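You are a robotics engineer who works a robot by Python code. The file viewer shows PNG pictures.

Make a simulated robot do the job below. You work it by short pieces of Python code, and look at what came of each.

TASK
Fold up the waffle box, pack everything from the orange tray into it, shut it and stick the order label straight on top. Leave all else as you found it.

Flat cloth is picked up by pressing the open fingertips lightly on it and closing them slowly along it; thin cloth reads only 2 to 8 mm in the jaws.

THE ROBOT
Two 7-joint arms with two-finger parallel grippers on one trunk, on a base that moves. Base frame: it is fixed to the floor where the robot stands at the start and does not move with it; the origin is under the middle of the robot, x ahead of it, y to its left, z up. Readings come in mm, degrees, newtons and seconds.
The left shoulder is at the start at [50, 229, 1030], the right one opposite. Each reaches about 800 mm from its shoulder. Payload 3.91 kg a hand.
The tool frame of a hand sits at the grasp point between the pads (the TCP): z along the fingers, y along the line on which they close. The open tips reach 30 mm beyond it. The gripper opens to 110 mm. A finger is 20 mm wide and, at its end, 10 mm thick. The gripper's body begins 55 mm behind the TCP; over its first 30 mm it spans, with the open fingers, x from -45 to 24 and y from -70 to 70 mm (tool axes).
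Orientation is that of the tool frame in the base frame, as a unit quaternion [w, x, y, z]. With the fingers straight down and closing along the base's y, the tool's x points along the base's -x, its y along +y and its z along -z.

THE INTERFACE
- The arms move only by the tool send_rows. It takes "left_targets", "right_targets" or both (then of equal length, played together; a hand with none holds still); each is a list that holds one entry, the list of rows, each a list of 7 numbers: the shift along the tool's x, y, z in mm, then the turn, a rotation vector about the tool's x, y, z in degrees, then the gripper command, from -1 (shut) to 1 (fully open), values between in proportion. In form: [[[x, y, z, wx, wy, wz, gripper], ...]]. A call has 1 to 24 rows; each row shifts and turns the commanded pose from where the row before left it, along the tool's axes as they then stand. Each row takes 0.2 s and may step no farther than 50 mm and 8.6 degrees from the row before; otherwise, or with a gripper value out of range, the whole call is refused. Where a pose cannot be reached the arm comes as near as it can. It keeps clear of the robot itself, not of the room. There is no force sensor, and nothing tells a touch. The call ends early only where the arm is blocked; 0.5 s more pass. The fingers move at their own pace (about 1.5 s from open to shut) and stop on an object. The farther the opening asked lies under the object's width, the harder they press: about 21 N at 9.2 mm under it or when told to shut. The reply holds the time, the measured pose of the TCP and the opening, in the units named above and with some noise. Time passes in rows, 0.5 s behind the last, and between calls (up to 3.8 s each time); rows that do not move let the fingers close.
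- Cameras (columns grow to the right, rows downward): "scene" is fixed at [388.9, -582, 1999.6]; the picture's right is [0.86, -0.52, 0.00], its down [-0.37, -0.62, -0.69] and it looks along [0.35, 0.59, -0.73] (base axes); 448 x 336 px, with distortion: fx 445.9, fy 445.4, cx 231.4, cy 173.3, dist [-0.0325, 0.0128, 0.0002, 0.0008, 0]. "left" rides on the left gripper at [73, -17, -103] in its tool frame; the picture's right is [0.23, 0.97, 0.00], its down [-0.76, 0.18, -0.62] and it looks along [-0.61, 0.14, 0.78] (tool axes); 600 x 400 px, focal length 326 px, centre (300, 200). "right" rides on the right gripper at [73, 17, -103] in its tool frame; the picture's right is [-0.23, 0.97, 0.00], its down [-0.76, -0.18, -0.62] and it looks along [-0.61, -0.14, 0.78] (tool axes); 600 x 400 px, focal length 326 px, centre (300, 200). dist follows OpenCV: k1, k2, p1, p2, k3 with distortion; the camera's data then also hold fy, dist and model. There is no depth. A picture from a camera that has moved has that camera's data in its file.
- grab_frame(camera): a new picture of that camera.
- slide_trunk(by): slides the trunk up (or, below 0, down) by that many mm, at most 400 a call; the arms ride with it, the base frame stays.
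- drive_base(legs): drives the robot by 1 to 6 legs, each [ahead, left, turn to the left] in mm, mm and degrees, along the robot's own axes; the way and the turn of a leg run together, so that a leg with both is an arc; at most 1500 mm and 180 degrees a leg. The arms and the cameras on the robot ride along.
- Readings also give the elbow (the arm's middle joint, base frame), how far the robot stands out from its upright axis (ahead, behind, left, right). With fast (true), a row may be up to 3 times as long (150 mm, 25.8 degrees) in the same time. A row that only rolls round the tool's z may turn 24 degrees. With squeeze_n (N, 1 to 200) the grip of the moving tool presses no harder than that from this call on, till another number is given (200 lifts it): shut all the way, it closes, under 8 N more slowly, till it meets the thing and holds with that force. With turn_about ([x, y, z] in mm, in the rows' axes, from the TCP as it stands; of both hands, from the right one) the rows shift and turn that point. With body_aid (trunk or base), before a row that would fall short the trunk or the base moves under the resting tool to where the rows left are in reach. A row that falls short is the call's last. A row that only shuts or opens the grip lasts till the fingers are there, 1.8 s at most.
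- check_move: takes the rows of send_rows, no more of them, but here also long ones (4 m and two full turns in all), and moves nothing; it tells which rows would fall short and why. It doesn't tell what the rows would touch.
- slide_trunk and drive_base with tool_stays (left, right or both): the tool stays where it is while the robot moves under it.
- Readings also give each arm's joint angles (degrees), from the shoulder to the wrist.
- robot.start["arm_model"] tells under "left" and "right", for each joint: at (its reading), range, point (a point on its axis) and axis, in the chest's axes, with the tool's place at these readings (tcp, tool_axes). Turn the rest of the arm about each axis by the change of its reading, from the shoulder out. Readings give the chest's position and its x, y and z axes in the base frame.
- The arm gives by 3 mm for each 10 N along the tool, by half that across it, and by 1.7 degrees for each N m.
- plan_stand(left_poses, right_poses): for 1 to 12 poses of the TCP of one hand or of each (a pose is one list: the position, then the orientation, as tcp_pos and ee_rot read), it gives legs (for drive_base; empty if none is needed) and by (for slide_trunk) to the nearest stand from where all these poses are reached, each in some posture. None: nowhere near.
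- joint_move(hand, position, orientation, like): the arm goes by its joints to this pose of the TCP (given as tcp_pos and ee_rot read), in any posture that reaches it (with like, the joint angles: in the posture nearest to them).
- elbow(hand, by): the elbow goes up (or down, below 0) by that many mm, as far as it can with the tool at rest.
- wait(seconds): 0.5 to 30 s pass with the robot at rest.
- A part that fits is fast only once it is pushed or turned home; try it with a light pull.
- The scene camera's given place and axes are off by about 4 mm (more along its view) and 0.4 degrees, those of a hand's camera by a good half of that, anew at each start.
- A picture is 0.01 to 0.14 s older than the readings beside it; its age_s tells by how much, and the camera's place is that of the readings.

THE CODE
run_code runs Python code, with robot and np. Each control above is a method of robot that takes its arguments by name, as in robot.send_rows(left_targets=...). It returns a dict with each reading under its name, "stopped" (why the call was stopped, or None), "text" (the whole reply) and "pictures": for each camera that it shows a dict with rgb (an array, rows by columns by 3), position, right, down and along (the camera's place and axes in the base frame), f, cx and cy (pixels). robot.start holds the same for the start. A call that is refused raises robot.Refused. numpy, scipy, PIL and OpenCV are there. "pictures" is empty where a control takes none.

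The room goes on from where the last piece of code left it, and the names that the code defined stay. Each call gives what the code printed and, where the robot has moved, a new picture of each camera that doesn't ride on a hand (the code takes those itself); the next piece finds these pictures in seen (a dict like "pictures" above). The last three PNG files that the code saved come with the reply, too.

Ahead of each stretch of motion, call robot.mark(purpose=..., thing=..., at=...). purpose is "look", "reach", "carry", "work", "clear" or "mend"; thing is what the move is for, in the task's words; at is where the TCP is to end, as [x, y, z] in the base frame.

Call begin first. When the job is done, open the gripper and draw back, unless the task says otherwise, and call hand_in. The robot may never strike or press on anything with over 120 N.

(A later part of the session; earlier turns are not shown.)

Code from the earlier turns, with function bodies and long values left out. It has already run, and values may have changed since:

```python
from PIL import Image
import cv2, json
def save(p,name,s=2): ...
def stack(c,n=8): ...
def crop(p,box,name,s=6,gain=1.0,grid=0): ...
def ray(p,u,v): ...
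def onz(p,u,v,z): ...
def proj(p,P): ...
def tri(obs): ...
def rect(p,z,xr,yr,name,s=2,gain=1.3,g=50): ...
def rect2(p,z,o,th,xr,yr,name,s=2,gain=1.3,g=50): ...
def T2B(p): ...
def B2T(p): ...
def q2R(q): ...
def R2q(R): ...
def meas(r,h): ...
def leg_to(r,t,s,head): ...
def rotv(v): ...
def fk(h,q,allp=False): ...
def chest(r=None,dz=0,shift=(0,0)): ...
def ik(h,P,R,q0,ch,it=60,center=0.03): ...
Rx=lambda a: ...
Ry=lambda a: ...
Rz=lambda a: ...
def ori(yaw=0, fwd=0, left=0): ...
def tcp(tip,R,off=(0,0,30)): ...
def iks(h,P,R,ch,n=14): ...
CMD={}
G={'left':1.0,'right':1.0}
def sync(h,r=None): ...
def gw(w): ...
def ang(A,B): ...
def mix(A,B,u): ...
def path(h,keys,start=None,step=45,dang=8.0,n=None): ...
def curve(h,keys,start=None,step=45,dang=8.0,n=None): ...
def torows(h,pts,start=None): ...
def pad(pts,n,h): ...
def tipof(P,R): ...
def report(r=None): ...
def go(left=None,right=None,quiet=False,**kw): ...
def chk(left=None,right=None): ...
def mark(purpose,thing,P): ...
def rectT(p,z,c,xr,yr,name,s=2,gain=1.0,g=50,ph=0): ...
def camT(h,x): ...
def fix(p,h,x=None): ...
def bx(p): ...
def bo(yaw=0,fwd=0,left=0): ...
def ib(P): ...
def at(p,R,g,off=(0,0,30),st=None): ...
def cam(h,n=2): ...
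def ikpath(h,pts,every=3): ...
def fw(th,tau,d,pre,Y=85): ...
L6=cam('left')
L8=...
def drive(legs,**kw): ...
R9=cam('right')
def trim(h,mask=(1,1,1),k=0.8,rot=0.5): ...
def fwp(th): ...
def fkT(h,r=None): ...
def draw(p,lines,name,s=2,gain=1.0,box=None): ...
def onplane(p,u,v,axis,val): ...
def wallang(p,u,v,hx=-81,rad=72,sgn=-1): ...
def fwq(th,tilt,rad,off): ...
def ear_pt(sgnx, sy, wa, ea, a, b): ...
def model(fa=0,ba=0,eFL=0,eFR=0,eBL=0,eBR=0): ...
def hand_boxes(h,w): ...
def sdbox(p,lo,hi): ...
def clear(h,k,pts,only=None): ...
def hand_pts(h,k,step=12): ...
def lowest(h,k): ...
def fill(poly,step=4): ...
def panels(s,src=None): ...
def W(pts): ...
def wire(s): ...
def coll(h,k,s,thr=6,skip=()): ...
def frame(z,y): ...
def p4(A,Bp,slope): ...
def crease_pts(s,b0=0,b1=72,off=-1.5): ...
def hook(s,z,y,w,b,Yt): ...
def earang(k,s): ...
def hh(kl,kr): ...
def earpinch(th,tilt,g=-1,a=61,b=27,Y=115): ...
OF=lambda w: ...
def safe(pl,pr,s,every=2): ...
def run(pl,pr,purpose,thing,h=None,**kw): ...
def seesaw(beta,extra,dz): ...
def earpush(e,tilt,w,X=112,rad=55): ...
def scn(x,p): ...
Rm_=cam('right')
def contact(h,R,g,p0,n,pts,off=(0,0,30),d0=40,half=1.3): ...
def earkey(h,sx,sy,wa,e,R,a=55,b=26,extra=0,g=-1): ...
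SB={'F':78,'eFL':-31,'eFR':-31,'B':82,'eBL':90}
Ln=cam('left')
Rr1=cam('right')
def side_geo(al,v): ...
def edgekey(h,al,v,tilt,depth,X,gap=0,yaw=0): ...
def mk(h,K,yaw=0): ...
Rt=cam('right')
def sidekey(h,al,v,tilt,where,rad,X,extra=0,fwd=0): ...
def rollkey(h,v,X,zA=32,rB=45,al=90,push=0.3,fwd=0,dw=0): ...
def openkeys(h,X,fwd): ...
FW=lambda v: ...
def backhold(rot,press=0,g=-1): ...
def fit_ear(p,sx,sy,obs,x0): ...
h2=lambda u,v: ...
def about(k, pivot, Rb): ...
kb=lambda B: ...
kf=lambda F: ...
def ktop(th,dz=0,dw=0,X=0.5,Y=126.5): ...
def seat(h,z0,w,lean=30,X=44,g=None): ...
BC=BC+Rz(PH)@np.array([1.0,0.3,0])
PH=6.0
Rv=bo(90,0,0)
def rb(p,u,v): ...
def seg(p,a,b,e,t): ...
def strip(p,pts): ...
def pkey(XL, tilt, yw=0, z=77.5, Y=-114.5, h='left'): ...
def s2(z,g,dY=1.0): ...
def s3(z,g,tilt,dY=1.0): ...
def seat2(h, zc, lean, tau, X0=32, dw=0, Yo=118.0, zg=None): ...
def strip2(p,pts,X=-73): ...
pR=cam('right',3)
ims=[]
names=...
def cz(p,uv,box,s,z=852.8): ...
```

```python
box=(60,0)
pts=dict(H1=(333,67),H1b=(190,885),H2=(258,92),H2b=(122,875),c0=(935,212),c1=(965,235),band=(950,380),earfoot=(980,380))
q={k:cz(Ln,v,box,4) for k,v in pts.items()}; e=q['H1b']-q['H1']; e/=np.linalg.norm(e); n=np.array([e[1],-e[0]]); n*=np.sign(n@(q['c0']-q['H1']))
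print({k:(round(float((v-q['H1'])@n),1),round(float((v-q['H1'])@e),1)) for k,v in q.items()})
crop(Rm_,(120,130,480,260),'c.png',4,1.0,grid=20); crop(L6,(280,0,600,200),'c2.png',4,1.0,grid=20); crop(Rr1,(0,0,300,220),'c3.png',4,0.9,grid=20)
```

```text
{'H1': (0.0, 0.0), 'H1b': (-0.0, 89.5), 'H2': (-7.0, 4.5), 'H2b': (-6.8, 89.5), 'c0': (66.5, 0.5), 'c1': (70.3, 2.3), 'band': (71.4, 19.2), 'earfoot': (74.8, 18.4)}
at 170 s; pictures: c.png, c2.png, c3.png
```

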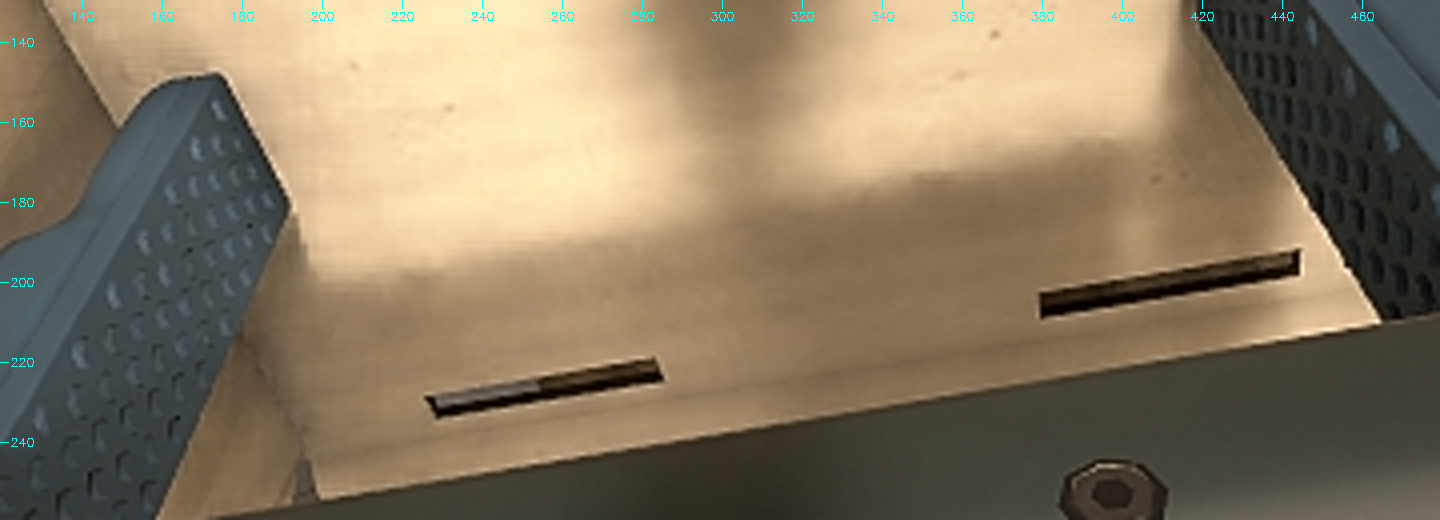

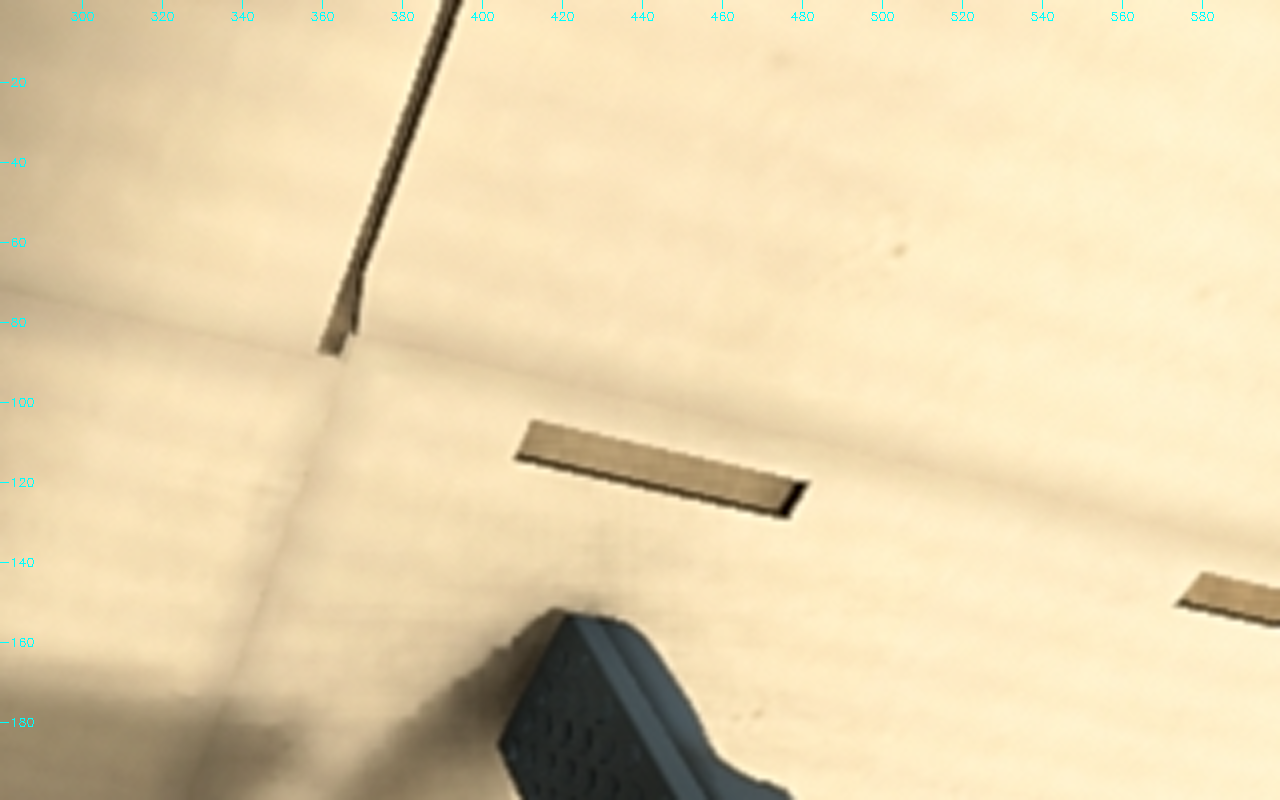

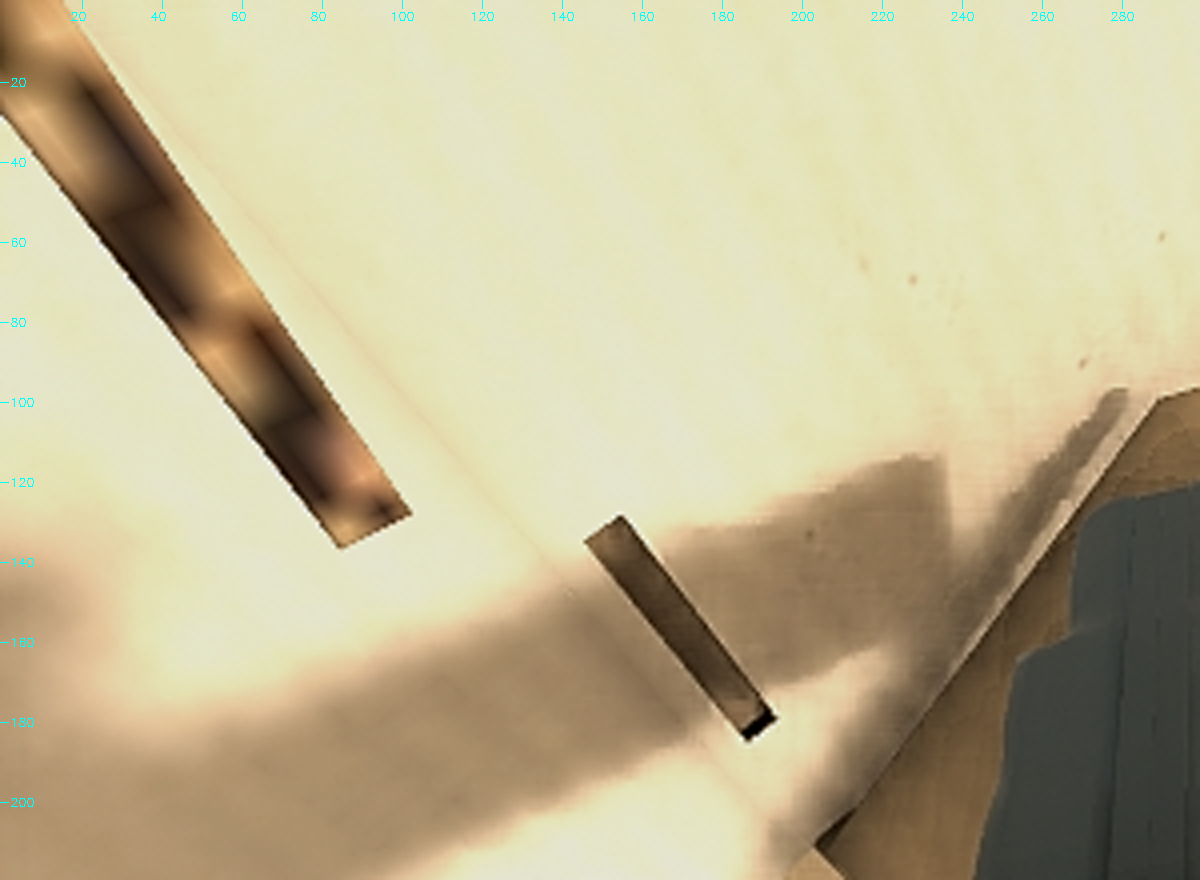

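```python
def rel(p,box,pts):
    q={k:cz(p,v,box,4) for k,v in pts.items()}; e=q['o1']-q['o0']; e/=np.linalg.norm(e); n=np.array([e[1],-e[0]]); n*=np.sign(n@(q['i0']-q['o0']))
    print({k:(round(float((v-q['c0'])@n),1),round(float((v-q['c0'])@e),1)) for k,v in q.items()})
rel(L6,(280,0),dict(c0=(357,333),c1=(800,437),o0=(533,421),o1=(809,482),i0=(514,459),i1=(789,518),earcrease=(340,356)))
rel(Rr1,(0,0),dict(c0=(400,395),c1=(700,740),o0=(584,541),o1=(748,741),i0=(621,515),i1=(777,718)))
rel(Rm_,(120,130),dict(c0=(330,458),c1=(1200,322),o0=(437,419),o1=(665,378),i0=(425,397),i1=(656,357),o2=(1041,319),i2=(1040,294)))
```

```text
{'c0': (0.0, 0.0), 'c1': (0.3, 49.7), 'o0': (4.7, 21.2), 'o1': (4.7, 53.6), 'i0': (9.0, 21.0), 'i1': (9.0, 53.9), 'earcrease': (2.5, -0.9)}
{'c0': (0.0, 0.0), 'c1': (0.0, 49.5), 'o0': (4.2, 20.9), 'o1': (4.2, 54.2), 'i0': (8.6, 21.0), 'i1': (8.6, 54.2)}
{'c0': (0.0, 0.0), 'c1': (-3.3, 123.7), 'o0': (3.8, 18.0), 'o1': (3.8, 51.5), 'i0': (8.2, 18.0), 'i1': (7.8, 51.4), 'o2': (2.3, 103.0), 'i2': (6.6, 103.3)}
at 170 s; pictures: none, as the robot has not moved
```

```python
print(strip2(pR,[(51,189),(87,220.5)]))
k0=(*CMD['right'],G['right'])
r=run(None,[(k0[0]+[0,0,-3],k0[1],k0[2]),(k0[0]+[0,0,-6],k0[1],k0[2])],'work','waffle box (right side wall)')
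pR=cam('right',3); save(pR,'r0.png'); crop(pR,(0,140,170,260),'r1.png',6,1.6,grid=10)
P,R=meas(r,'right'); print(ib(P+R@np.array([24,-r['right_width']/2,-55])).round(1),lowest('right',(P,R,gw(r['right_width']))))
```

```text
(22.4, [array([-120.4,   75.2]), array([-114.1,   77.8])])
["right joints allow a turn about the tool's z of: [280.0, -110.0]"]
left tip [623.3  30.4 918.1] dev [0.1 0.5 2.1] rot [-0.  -0.3  0.1] w 55.7 q [87, 40, -95, 116, -96, 85, -8]
right tip [ 677.7 -216.   872.6] dev [ 0.5  2.1 15.3] rot [0.3 1.4 0.3] w 30.4 q [70, 31, -100, 121, -153, 98, -100]
t 171.3 stopped None chest [ 229.8  -97.5 1184. ]
[ -37.8 -117.3   78.5] {'f+': 8.0, 'f-': 22.4, 'body': 48.1, 'wrist': 79.1, 'cam': 49.2, 'brk': 85.8}
at 171 s; pictures: scene, r0.png, r1.png
```

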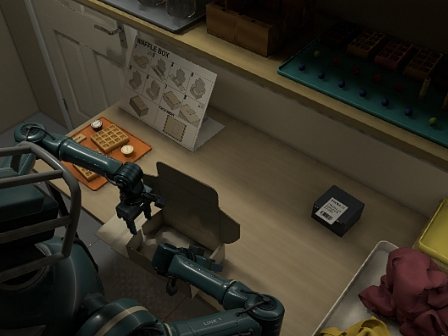

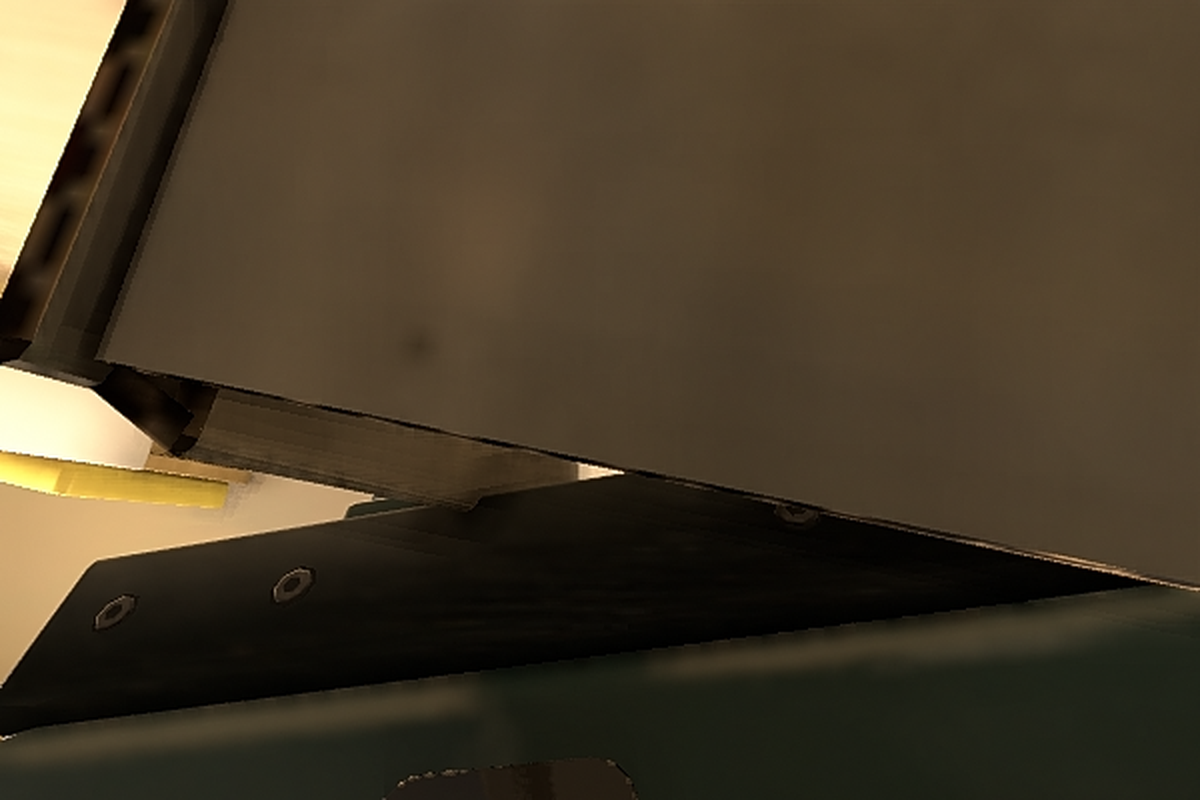

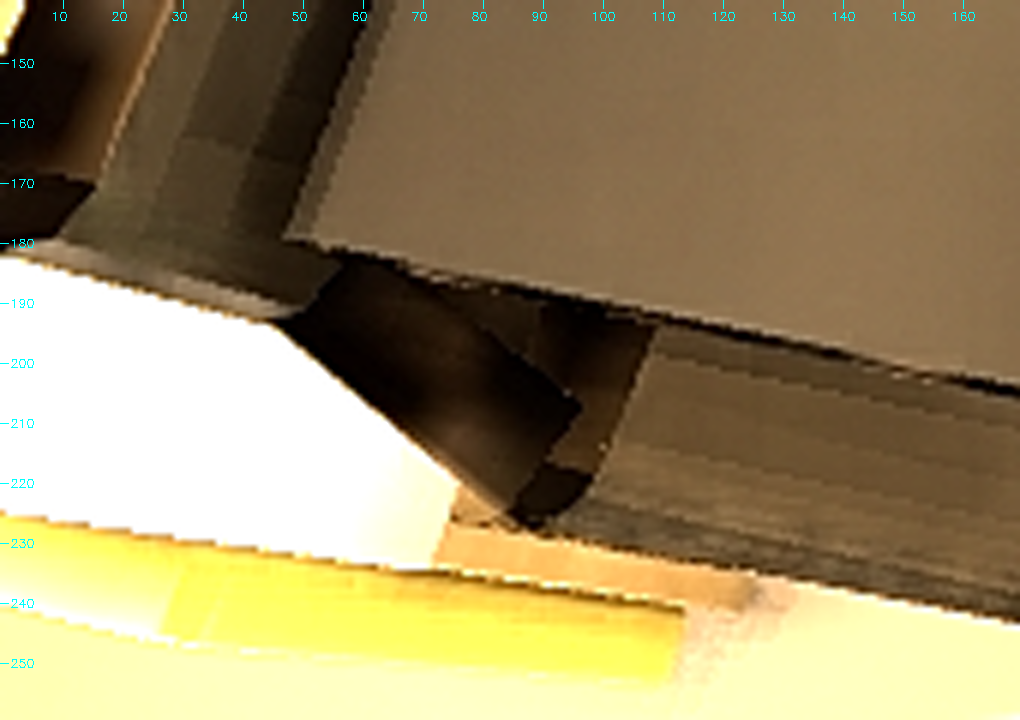

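```python
kP=(*CMD['right'],G['right'])
up=lambda dz,w:(kP[0]+[0,0,dz],kP[1],gw(w))
r=run(None,[up(7,29.3),up(13.5,29.3),up(13.5,36),up(13.5,36),up(9,36),up(4,36),up(-1,36)],'work','waffle box (right side wall)')
pRa=cam('right',3)
r=run(None,[up(-1,w) for w in(32.5,32.5,29,29,25.5,25.5)],'work','waffle box (right side wall)')
pR=cam('right',3)
crop(pRa,(0,140,170,260),'r0.png',5,1.6,grid=10); crop(pR,(0,140,170,260),'r1.png',5,1.6,grid=10)
P,R=meas(r,'right'); print(ib(P+R@np.array([24,-r['right_width']/2,-55])).round(1),lowest('right',(P,R,gw(r['right_width']))))
```

```text
["right joints allow a turn about the tool's z of: [280.0, -110.0]"]
left tip [623.5  30.5 918.1] dev [0.2 0.6 2.1] rot [-0.1 -0.5  0.1] w 56.0 q [86, 40, -95, 116, -96, 85, -8]
right tip [ 678.5 -217.   869.9] dev [ 1.2  1.2 13.6] rot [0.  1.4 0.4] w 35.6 q [77, 29, -108, 121, -149, 95, -95]
t 173.3 stopped None chest [ 230.7  -99.4 1183.3]
["right joints allow a turn about the tool's z of: [280.0, -110.0]"]
left tip [623.4  30.5 918.2] dev [0.1 0.6 2.2] rot [-0.1 -0.5  0.1] w 56.0 q [86, 40, -95, 116, -96, 85, -8]
right tip [ 678.2 -216.3  869.5] dev [ 1.1  1.7 13.4] rot [0.8 1.8 0. ] w 31.5 q [77, 29, -107, 121, -149, 95, -94]
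t 174.8 stopped None chest [ 230.7  -99.3 1183. ]
[ -37.  -118.3   76. ] {'f+': 5.0, 'f-': 19.4, 'body': 46.2, 'wrist': 77.4, 'cam': 47.5, 'brk': 84.0}
at 175 s; pictures: scene, r0.png, r1.png
```

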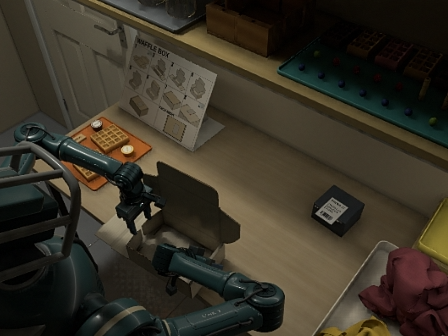

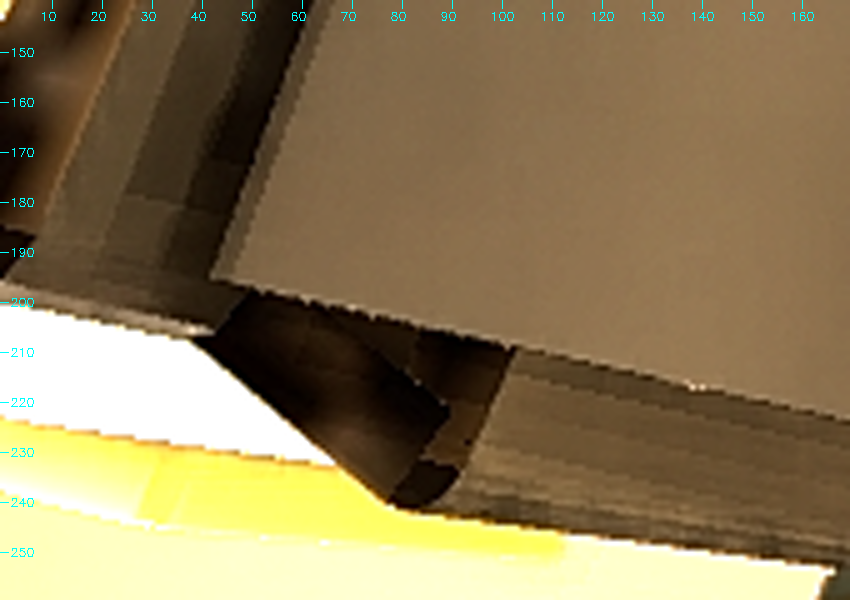

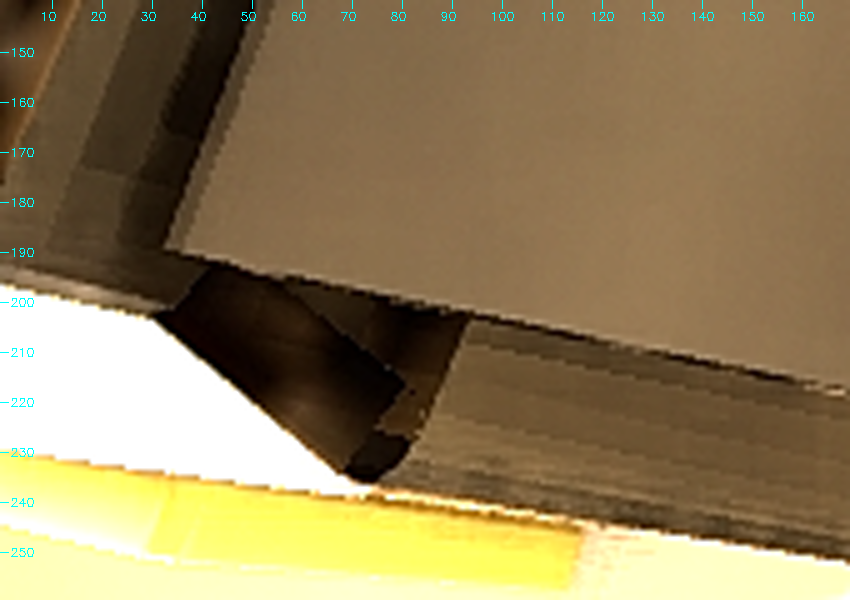

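```python
r=run(None,[up(5,31),up(11,36),up(17,40),up(20,40)],'work','waffle box (right side wall, check that it holds)')
pR=cam('right',3); save(pR,'r0.png'); crop(pR,(0,120,170,240),'r1.png',5,1.6,grid=10)
P,R=meas(r,'right'); print(ib(P+R@np.array([24,-r['right_width']/2,-55])).round(1),lowest('right',(P,R,gw(r['right_width']))))
```

```text
["right joints allow a turn about the tool's z of: [280.0, -110.0]"]
left tip [623.6  30.5 918.1] dev [0.4 0.6 2.1] rot [-0.  -0.3  0.1] w 55.9 q [87, 40, -95, 116, -96, 85, -8]
right tip [ 678.1 -218.8  878.2] dev [ 0.4 -0.5  0.5] rot [-0.1  0.2 -0.1] w 39.8 q [78, 29, -108, 122, -150, 97, -94]
t 176.0 stopped None chest [ 232.7  -98.7 1183.5]
[ -38.8 -123.5   84.3] {'f+': 11.6, 'f-': 29.8, 'body': 51.5, 'wrist': 81.8, 'cam': 51.4, 'brk': 88.2}
at 176 s; pictures: scene, r0.png, r1.png
```

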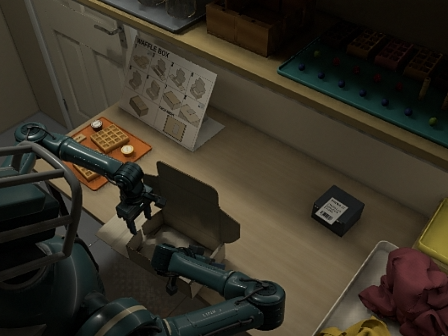

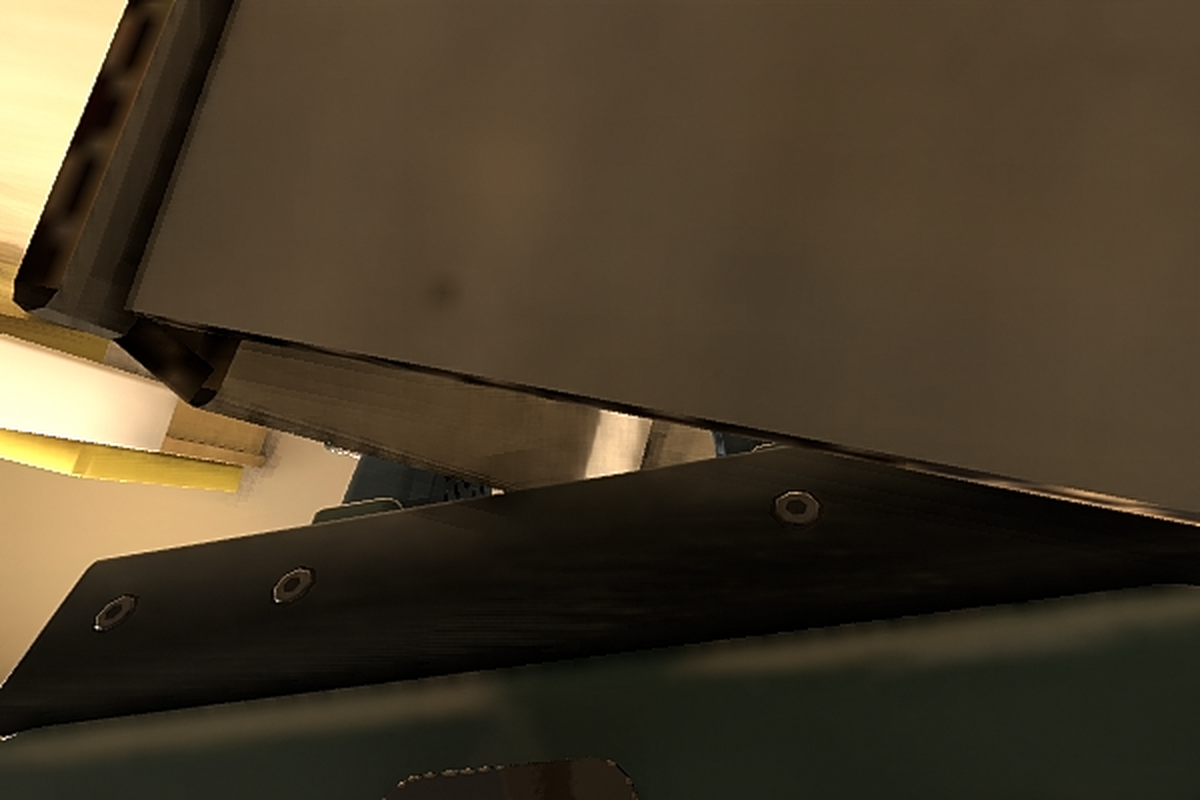

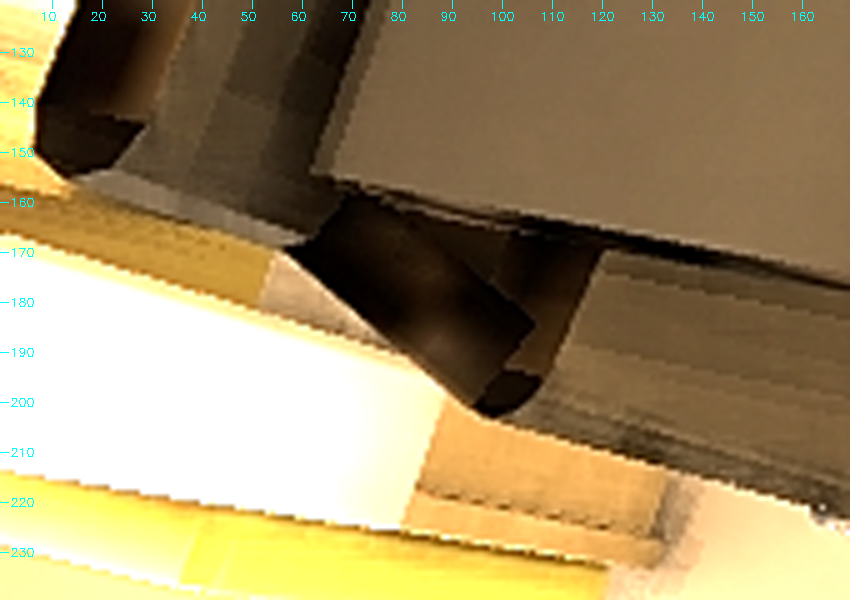

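```python
r=run(None,[up(23,56),up(25,56)],'clear','waffle box (right side wall)')
pR=cam('right',3); save(pR,'r0.png'); crop(pR,(0,100,170,220),'r1.png',5,1.6,grid=10)
```

```text
["right joints allow a turn about the tool's z of: [280.0, -110.0]"]
left tip [623.6  30.3 918.1] dev [0.4 0.4 2.1] rot [-0.  -0.3 -0.1] w 55.9 q [86, 40, -95, 116, -96, 85, -8]
right tip [ 678.1 -218.4  882.4] dev [ 0.3 -0.1 -0.4] rot [0.  0.  0.1] w 56.5 q [81, 28, -110, 122, -148, 96, -91]
t 176.7 stopped None chest [ 233.   -98.2 1183.8]
at 177 s; pictures: scene, r0.png, r1.png
```

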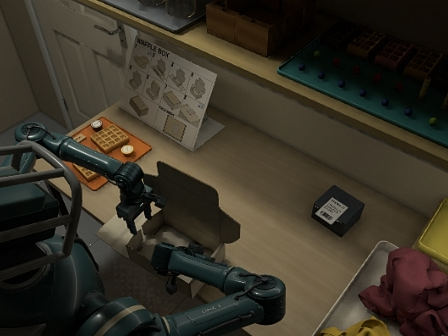

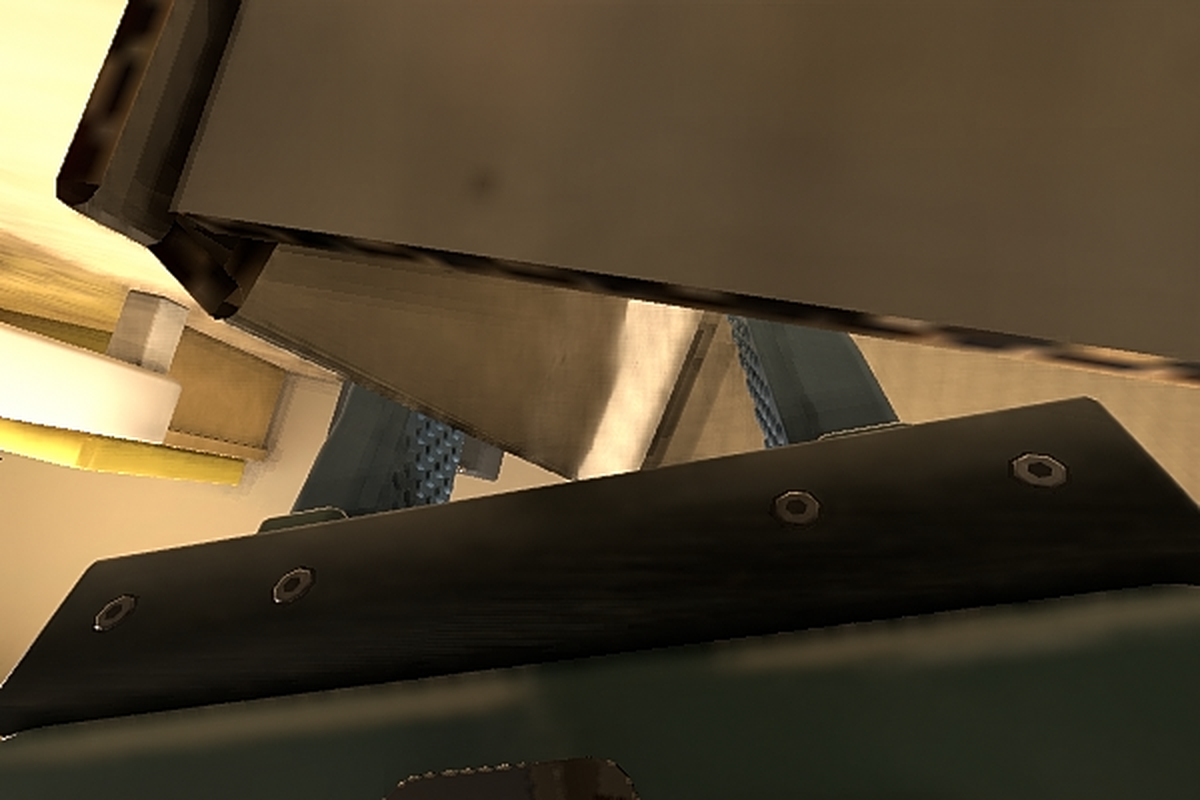

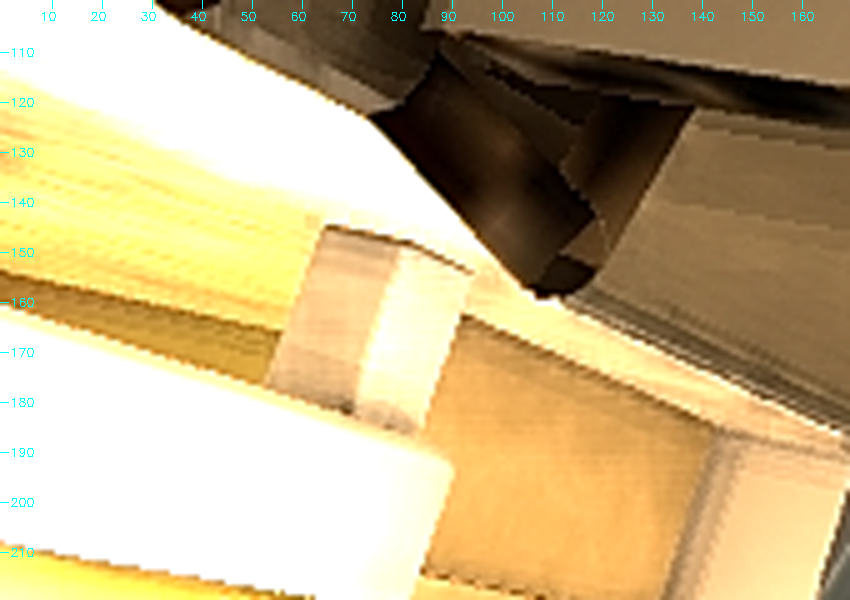

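```python
pl=[at([3.5,129,68.5],Rv,gw(60)),at([3.5,129,70.2],Rv,gw(64))]
pr=path('right',[seat2('right',82,39,17,dw=8),seat2('right',81,40,15,dw=1)])
r=run(pl,pr,'mend','waffle box (right side wall)',h='right')
pR=cam('right',3); save(pR,'r0.png'); pL=cam('left'); ps=cam('scene',4)
SB.update(F=88,B=88); draw(pL,wire(SB),'l.png',2); draw(ps,wire(SB),'s.png',5,1.8,(80,130,280,320))
print(ib(tipof(*meas(r,'left'))).round(1))
```

```text
["left joints allow a turn about the tool's z of: [160.0, -180.0]", "right joints allow a turn about the tool's z of: [280.0, -120.0]"]
left tip [623.3  33.  920.9] dev [0.1 3.1 0.7] rot [-0.  -0.3 -0.1] w 63.9 q [87, 40, -94, 116, -95, 85, -8]
right tip [ 677.8 -213.3  880.2] dev [ 0.7 -0.2  0.1] rot [ 0.1  0.2 -0. ] w 23.7 q [80, 32, -110, 124, -151, 91, -89]
t 177.5 stopped None chest [ 233.   -98.6 1183.8]
[  4.1 132.   70.9]
at 177 s; pictures: scene, r0.png, l.png, s.png
```

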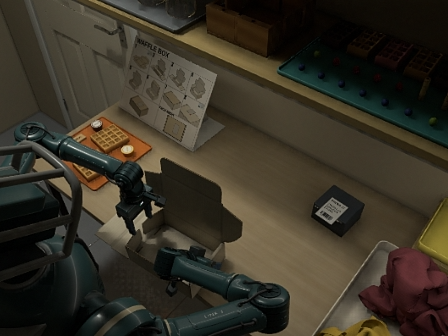

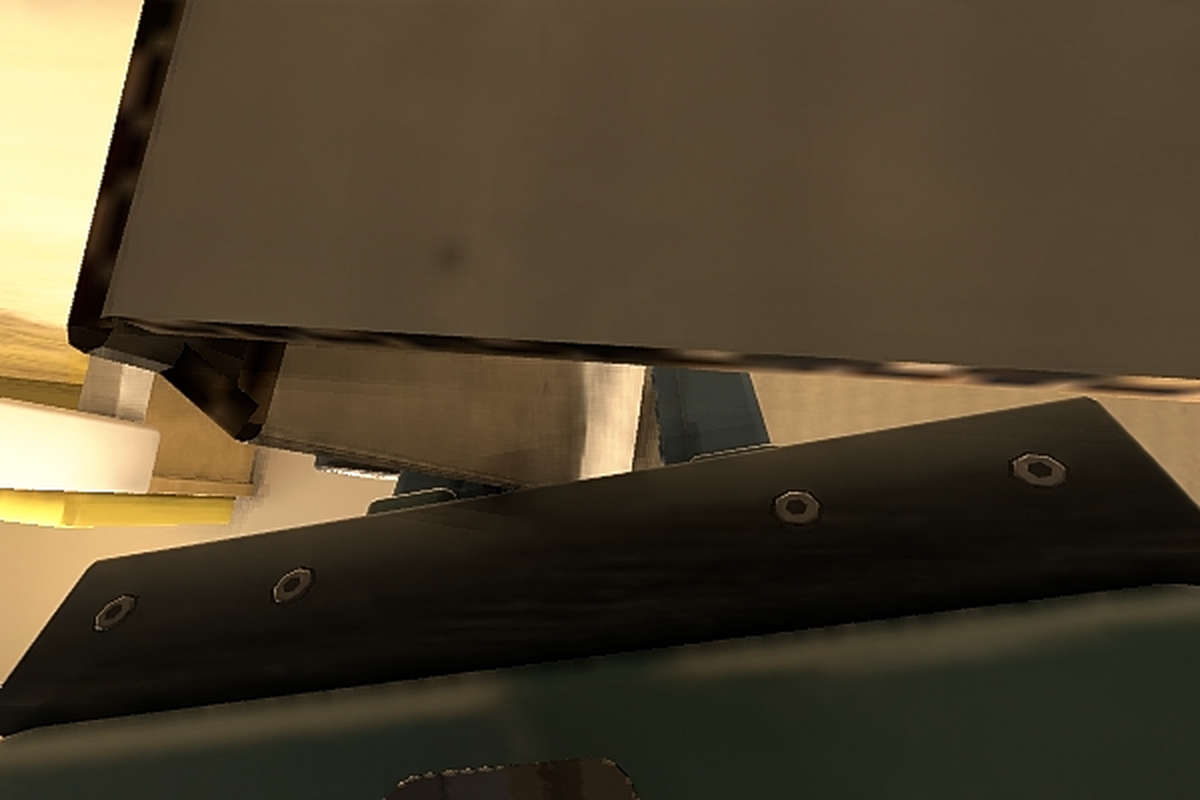

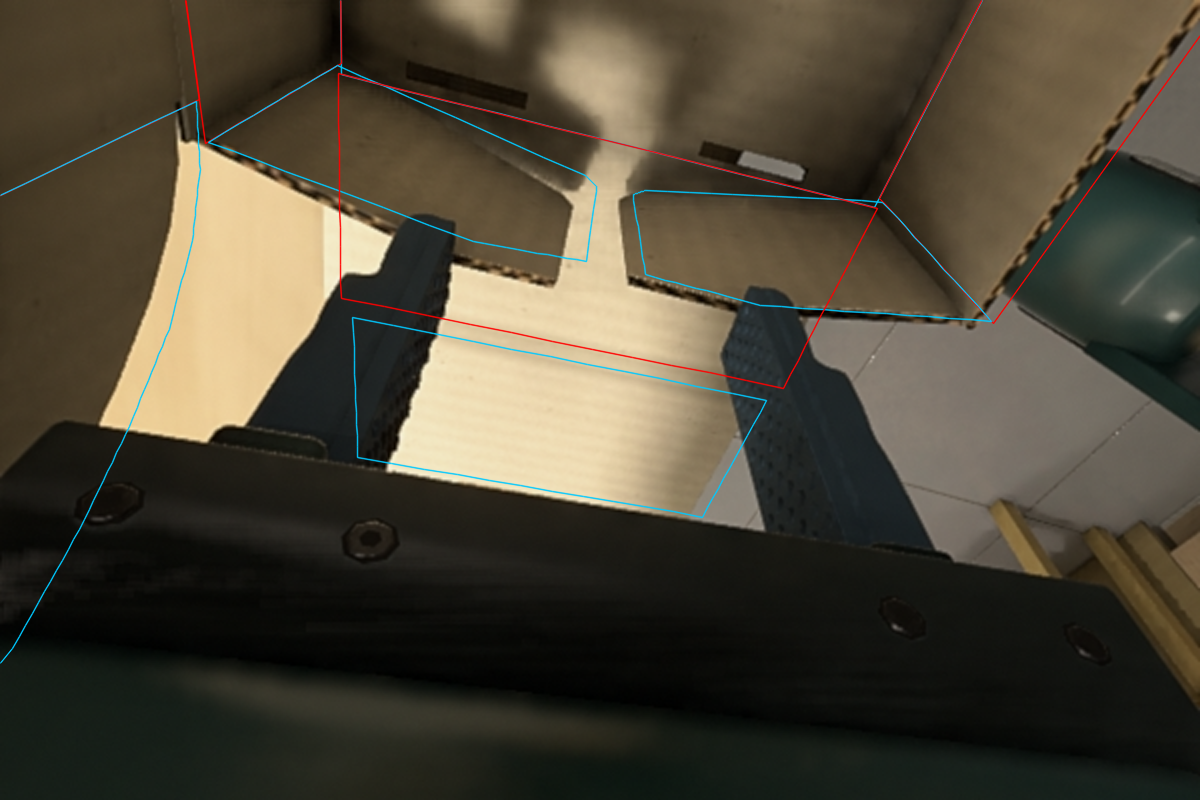

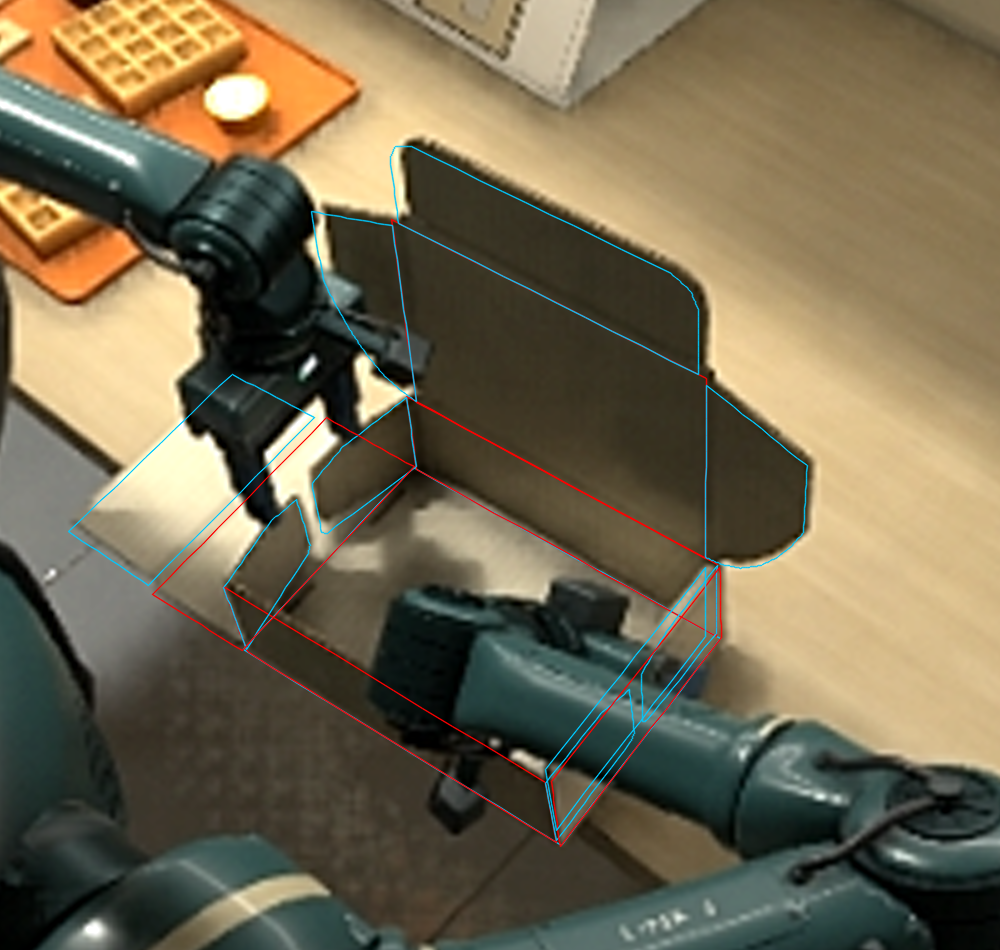

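```python
import inspect
pl=cam('left',3); pr=cam('right',3); ps=cam('scene',3)
save(pl,'l.png'); save(pr,'r.png'); draw(ps,wire(SB),'s.png',5,1.8,(80,130,280,320))
print(SB,BC,PH)
```

```text
{'F': 88, 'eFL': 80, 'eFR': 90, 'B': 88, 'eBL': 80, 'eBR': 90, 'oR': 90, 'iR': 180, 'lid': 0} [633.03916365 -98.74046188 850.        ] 6.0
at 177 s; pictures: l.png, r.png, s.png
```

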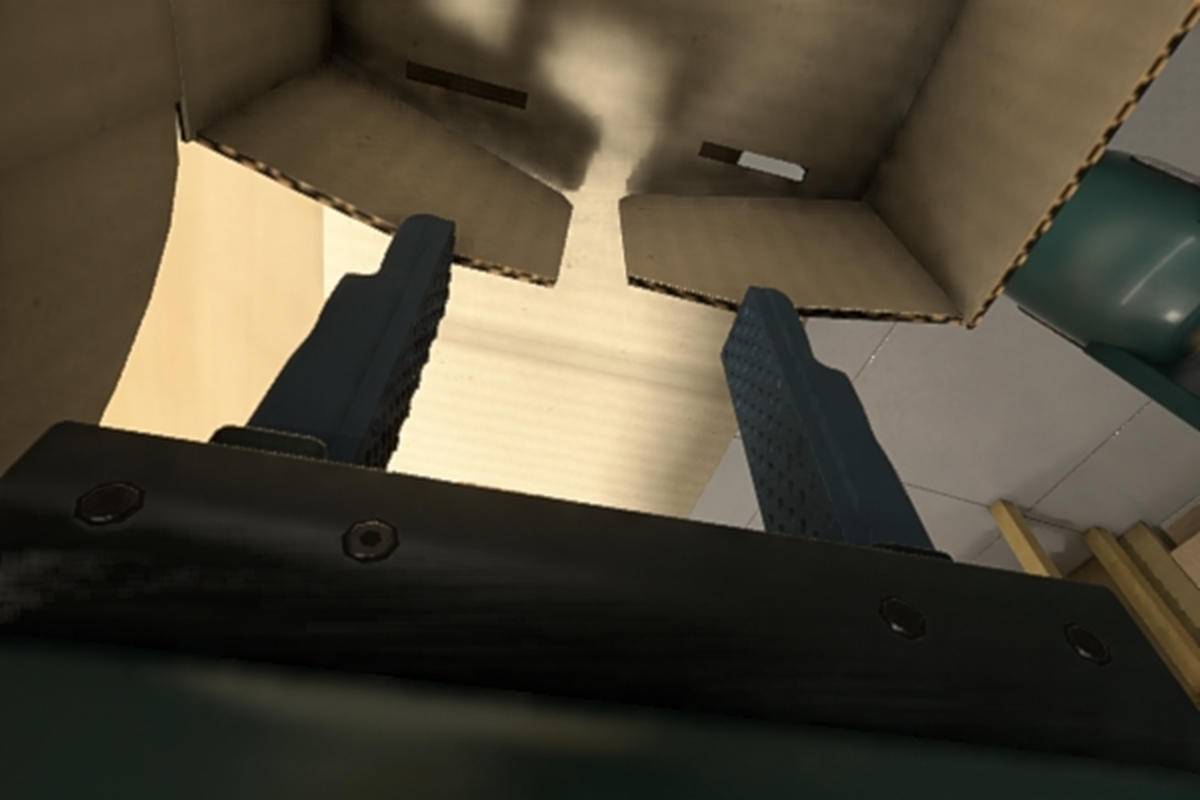

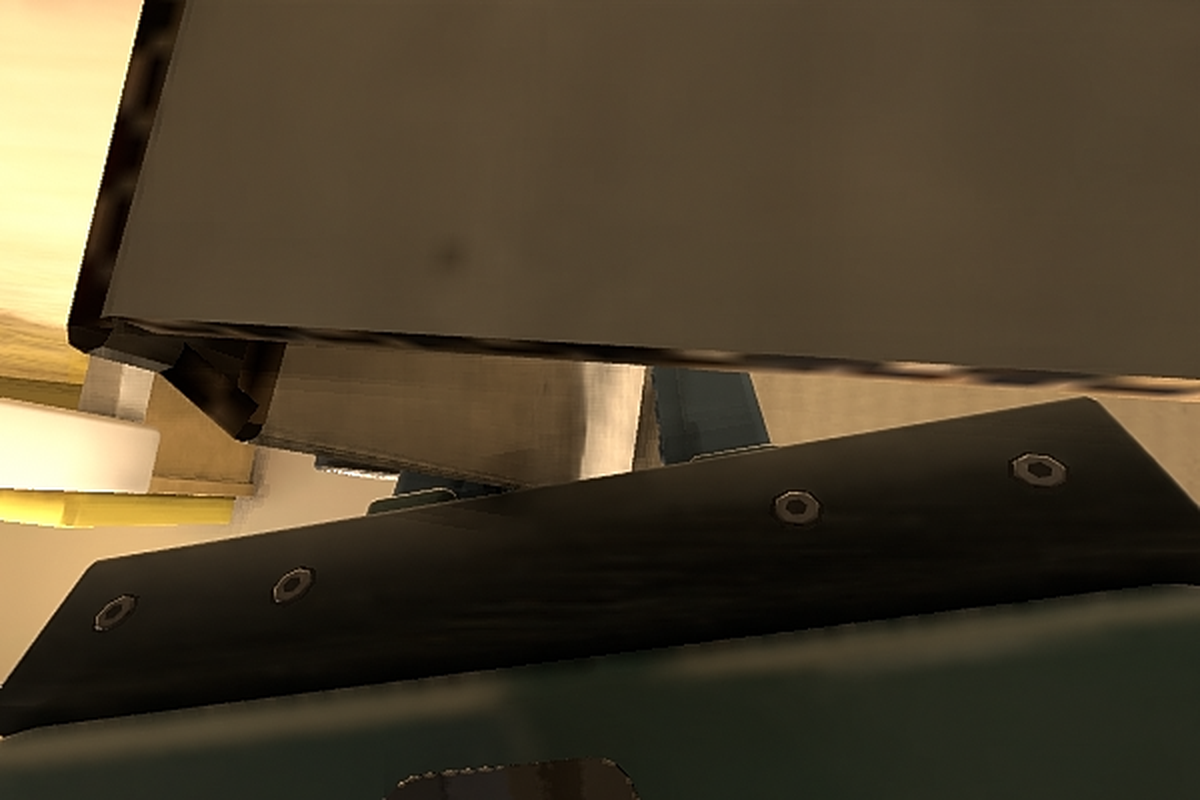

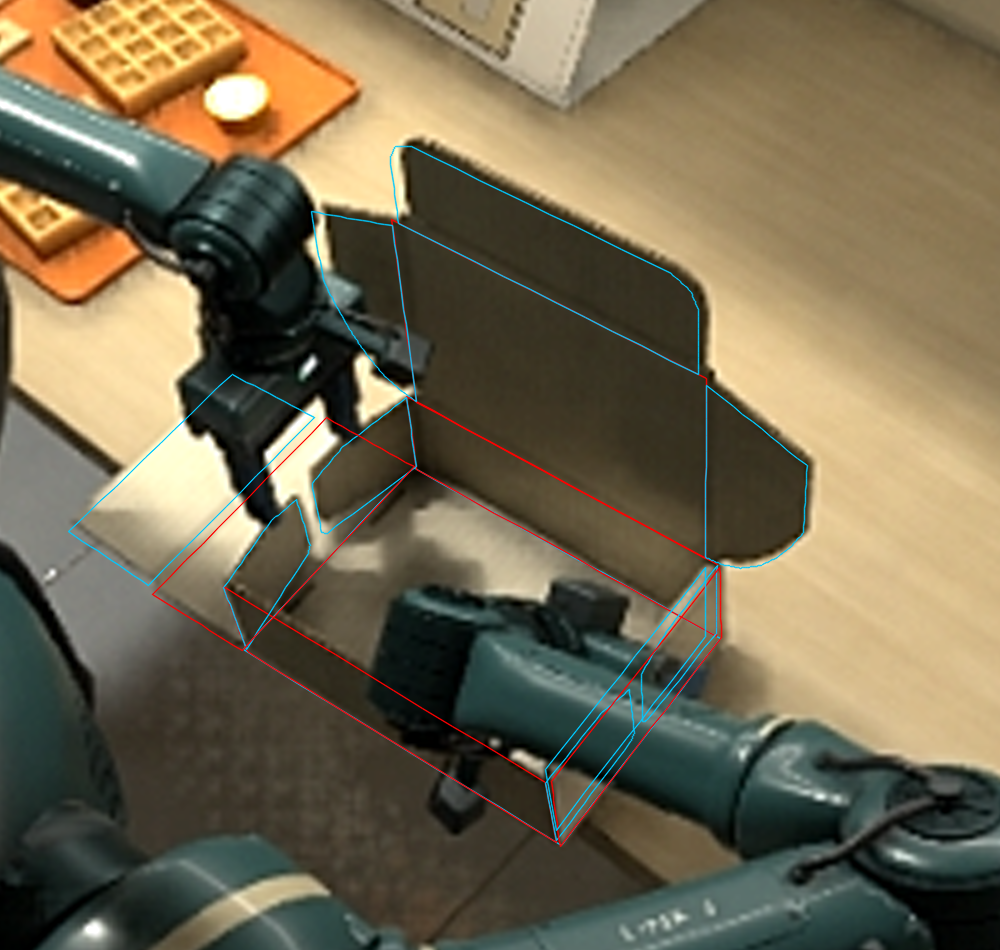

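```python
Rv=bo(90,0,0)
g=seat2('right',75,40,15,dw=-4.5)[2]
pr_=[(*seat2('right',z,40,15,zg=75)[:2],g) for z in (79,77,75,73)]
for k in pr_: print(lowest('right',k))
pl_=[at([3.5,129,69.6],Rv,gw(64)),at([3.5,129,69.2],Rv,gw(64)),at([2.8,129,69.2],Rv,gw(60.5)),at([2.8,129,69.2],Rv,gw(60.5))]
r=run(pl_,pr_,'work','waffle box right side wall: tabs into their slots',h='right')
pl=cam('left',3); pr=cam('right',3); ps=cam('scene',3)
save(pl,'l.png'); save(pr,'r.png'); draw(ps,wire(SB),'s.png',5,1.8,(80,130,280,320))
```

```text
{'f+': 16.7, 'f-': 24.2, 'body': 57.9, 'wrist': 84.6, 'cam': 50.5, 'brk': 88.1}
{'f+': 14.7, 'f-': 22.2, 'body': 55.9, 'wrist': 82.6, 'cam': 48.5, 'brk': 86.1}
{'f+': 12.7, 'f-': 20.2, 'body': 53.9, 'wrist': 80.6, 'cam': 46.5, 'brk': 84.1}
{'f+': 10.7, 'f-': 18.2, 'body': 51.9, 'wrist': 78.6, 'cam': 44.5, 'brk': 82.1}
["left joints allow a turn about the tool's z of: [160.0, -180.0]", "right joints allow a turn about the tool's z of: [280.0, -120.0]"]
left tip [624.6  30.6 920.8] dev [2.1 1.  1.6] rot [-0.4 -0.4  0.1] w 60.0 q [87, 40, -94, 116, -96, 85, -8]
right tip [ 677.  -212.3  879.1] dev [-0.3  1.3  7.2] rot [0.5 0.1 0. ] w 21.5 q [80, 32, -110, 124, -152, 90, -88]
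t 178.6 stopped None chest [ 232.4  -98.5 1184. ]
at 179 s; pictures: scene, l.png, r.png, s.png
```

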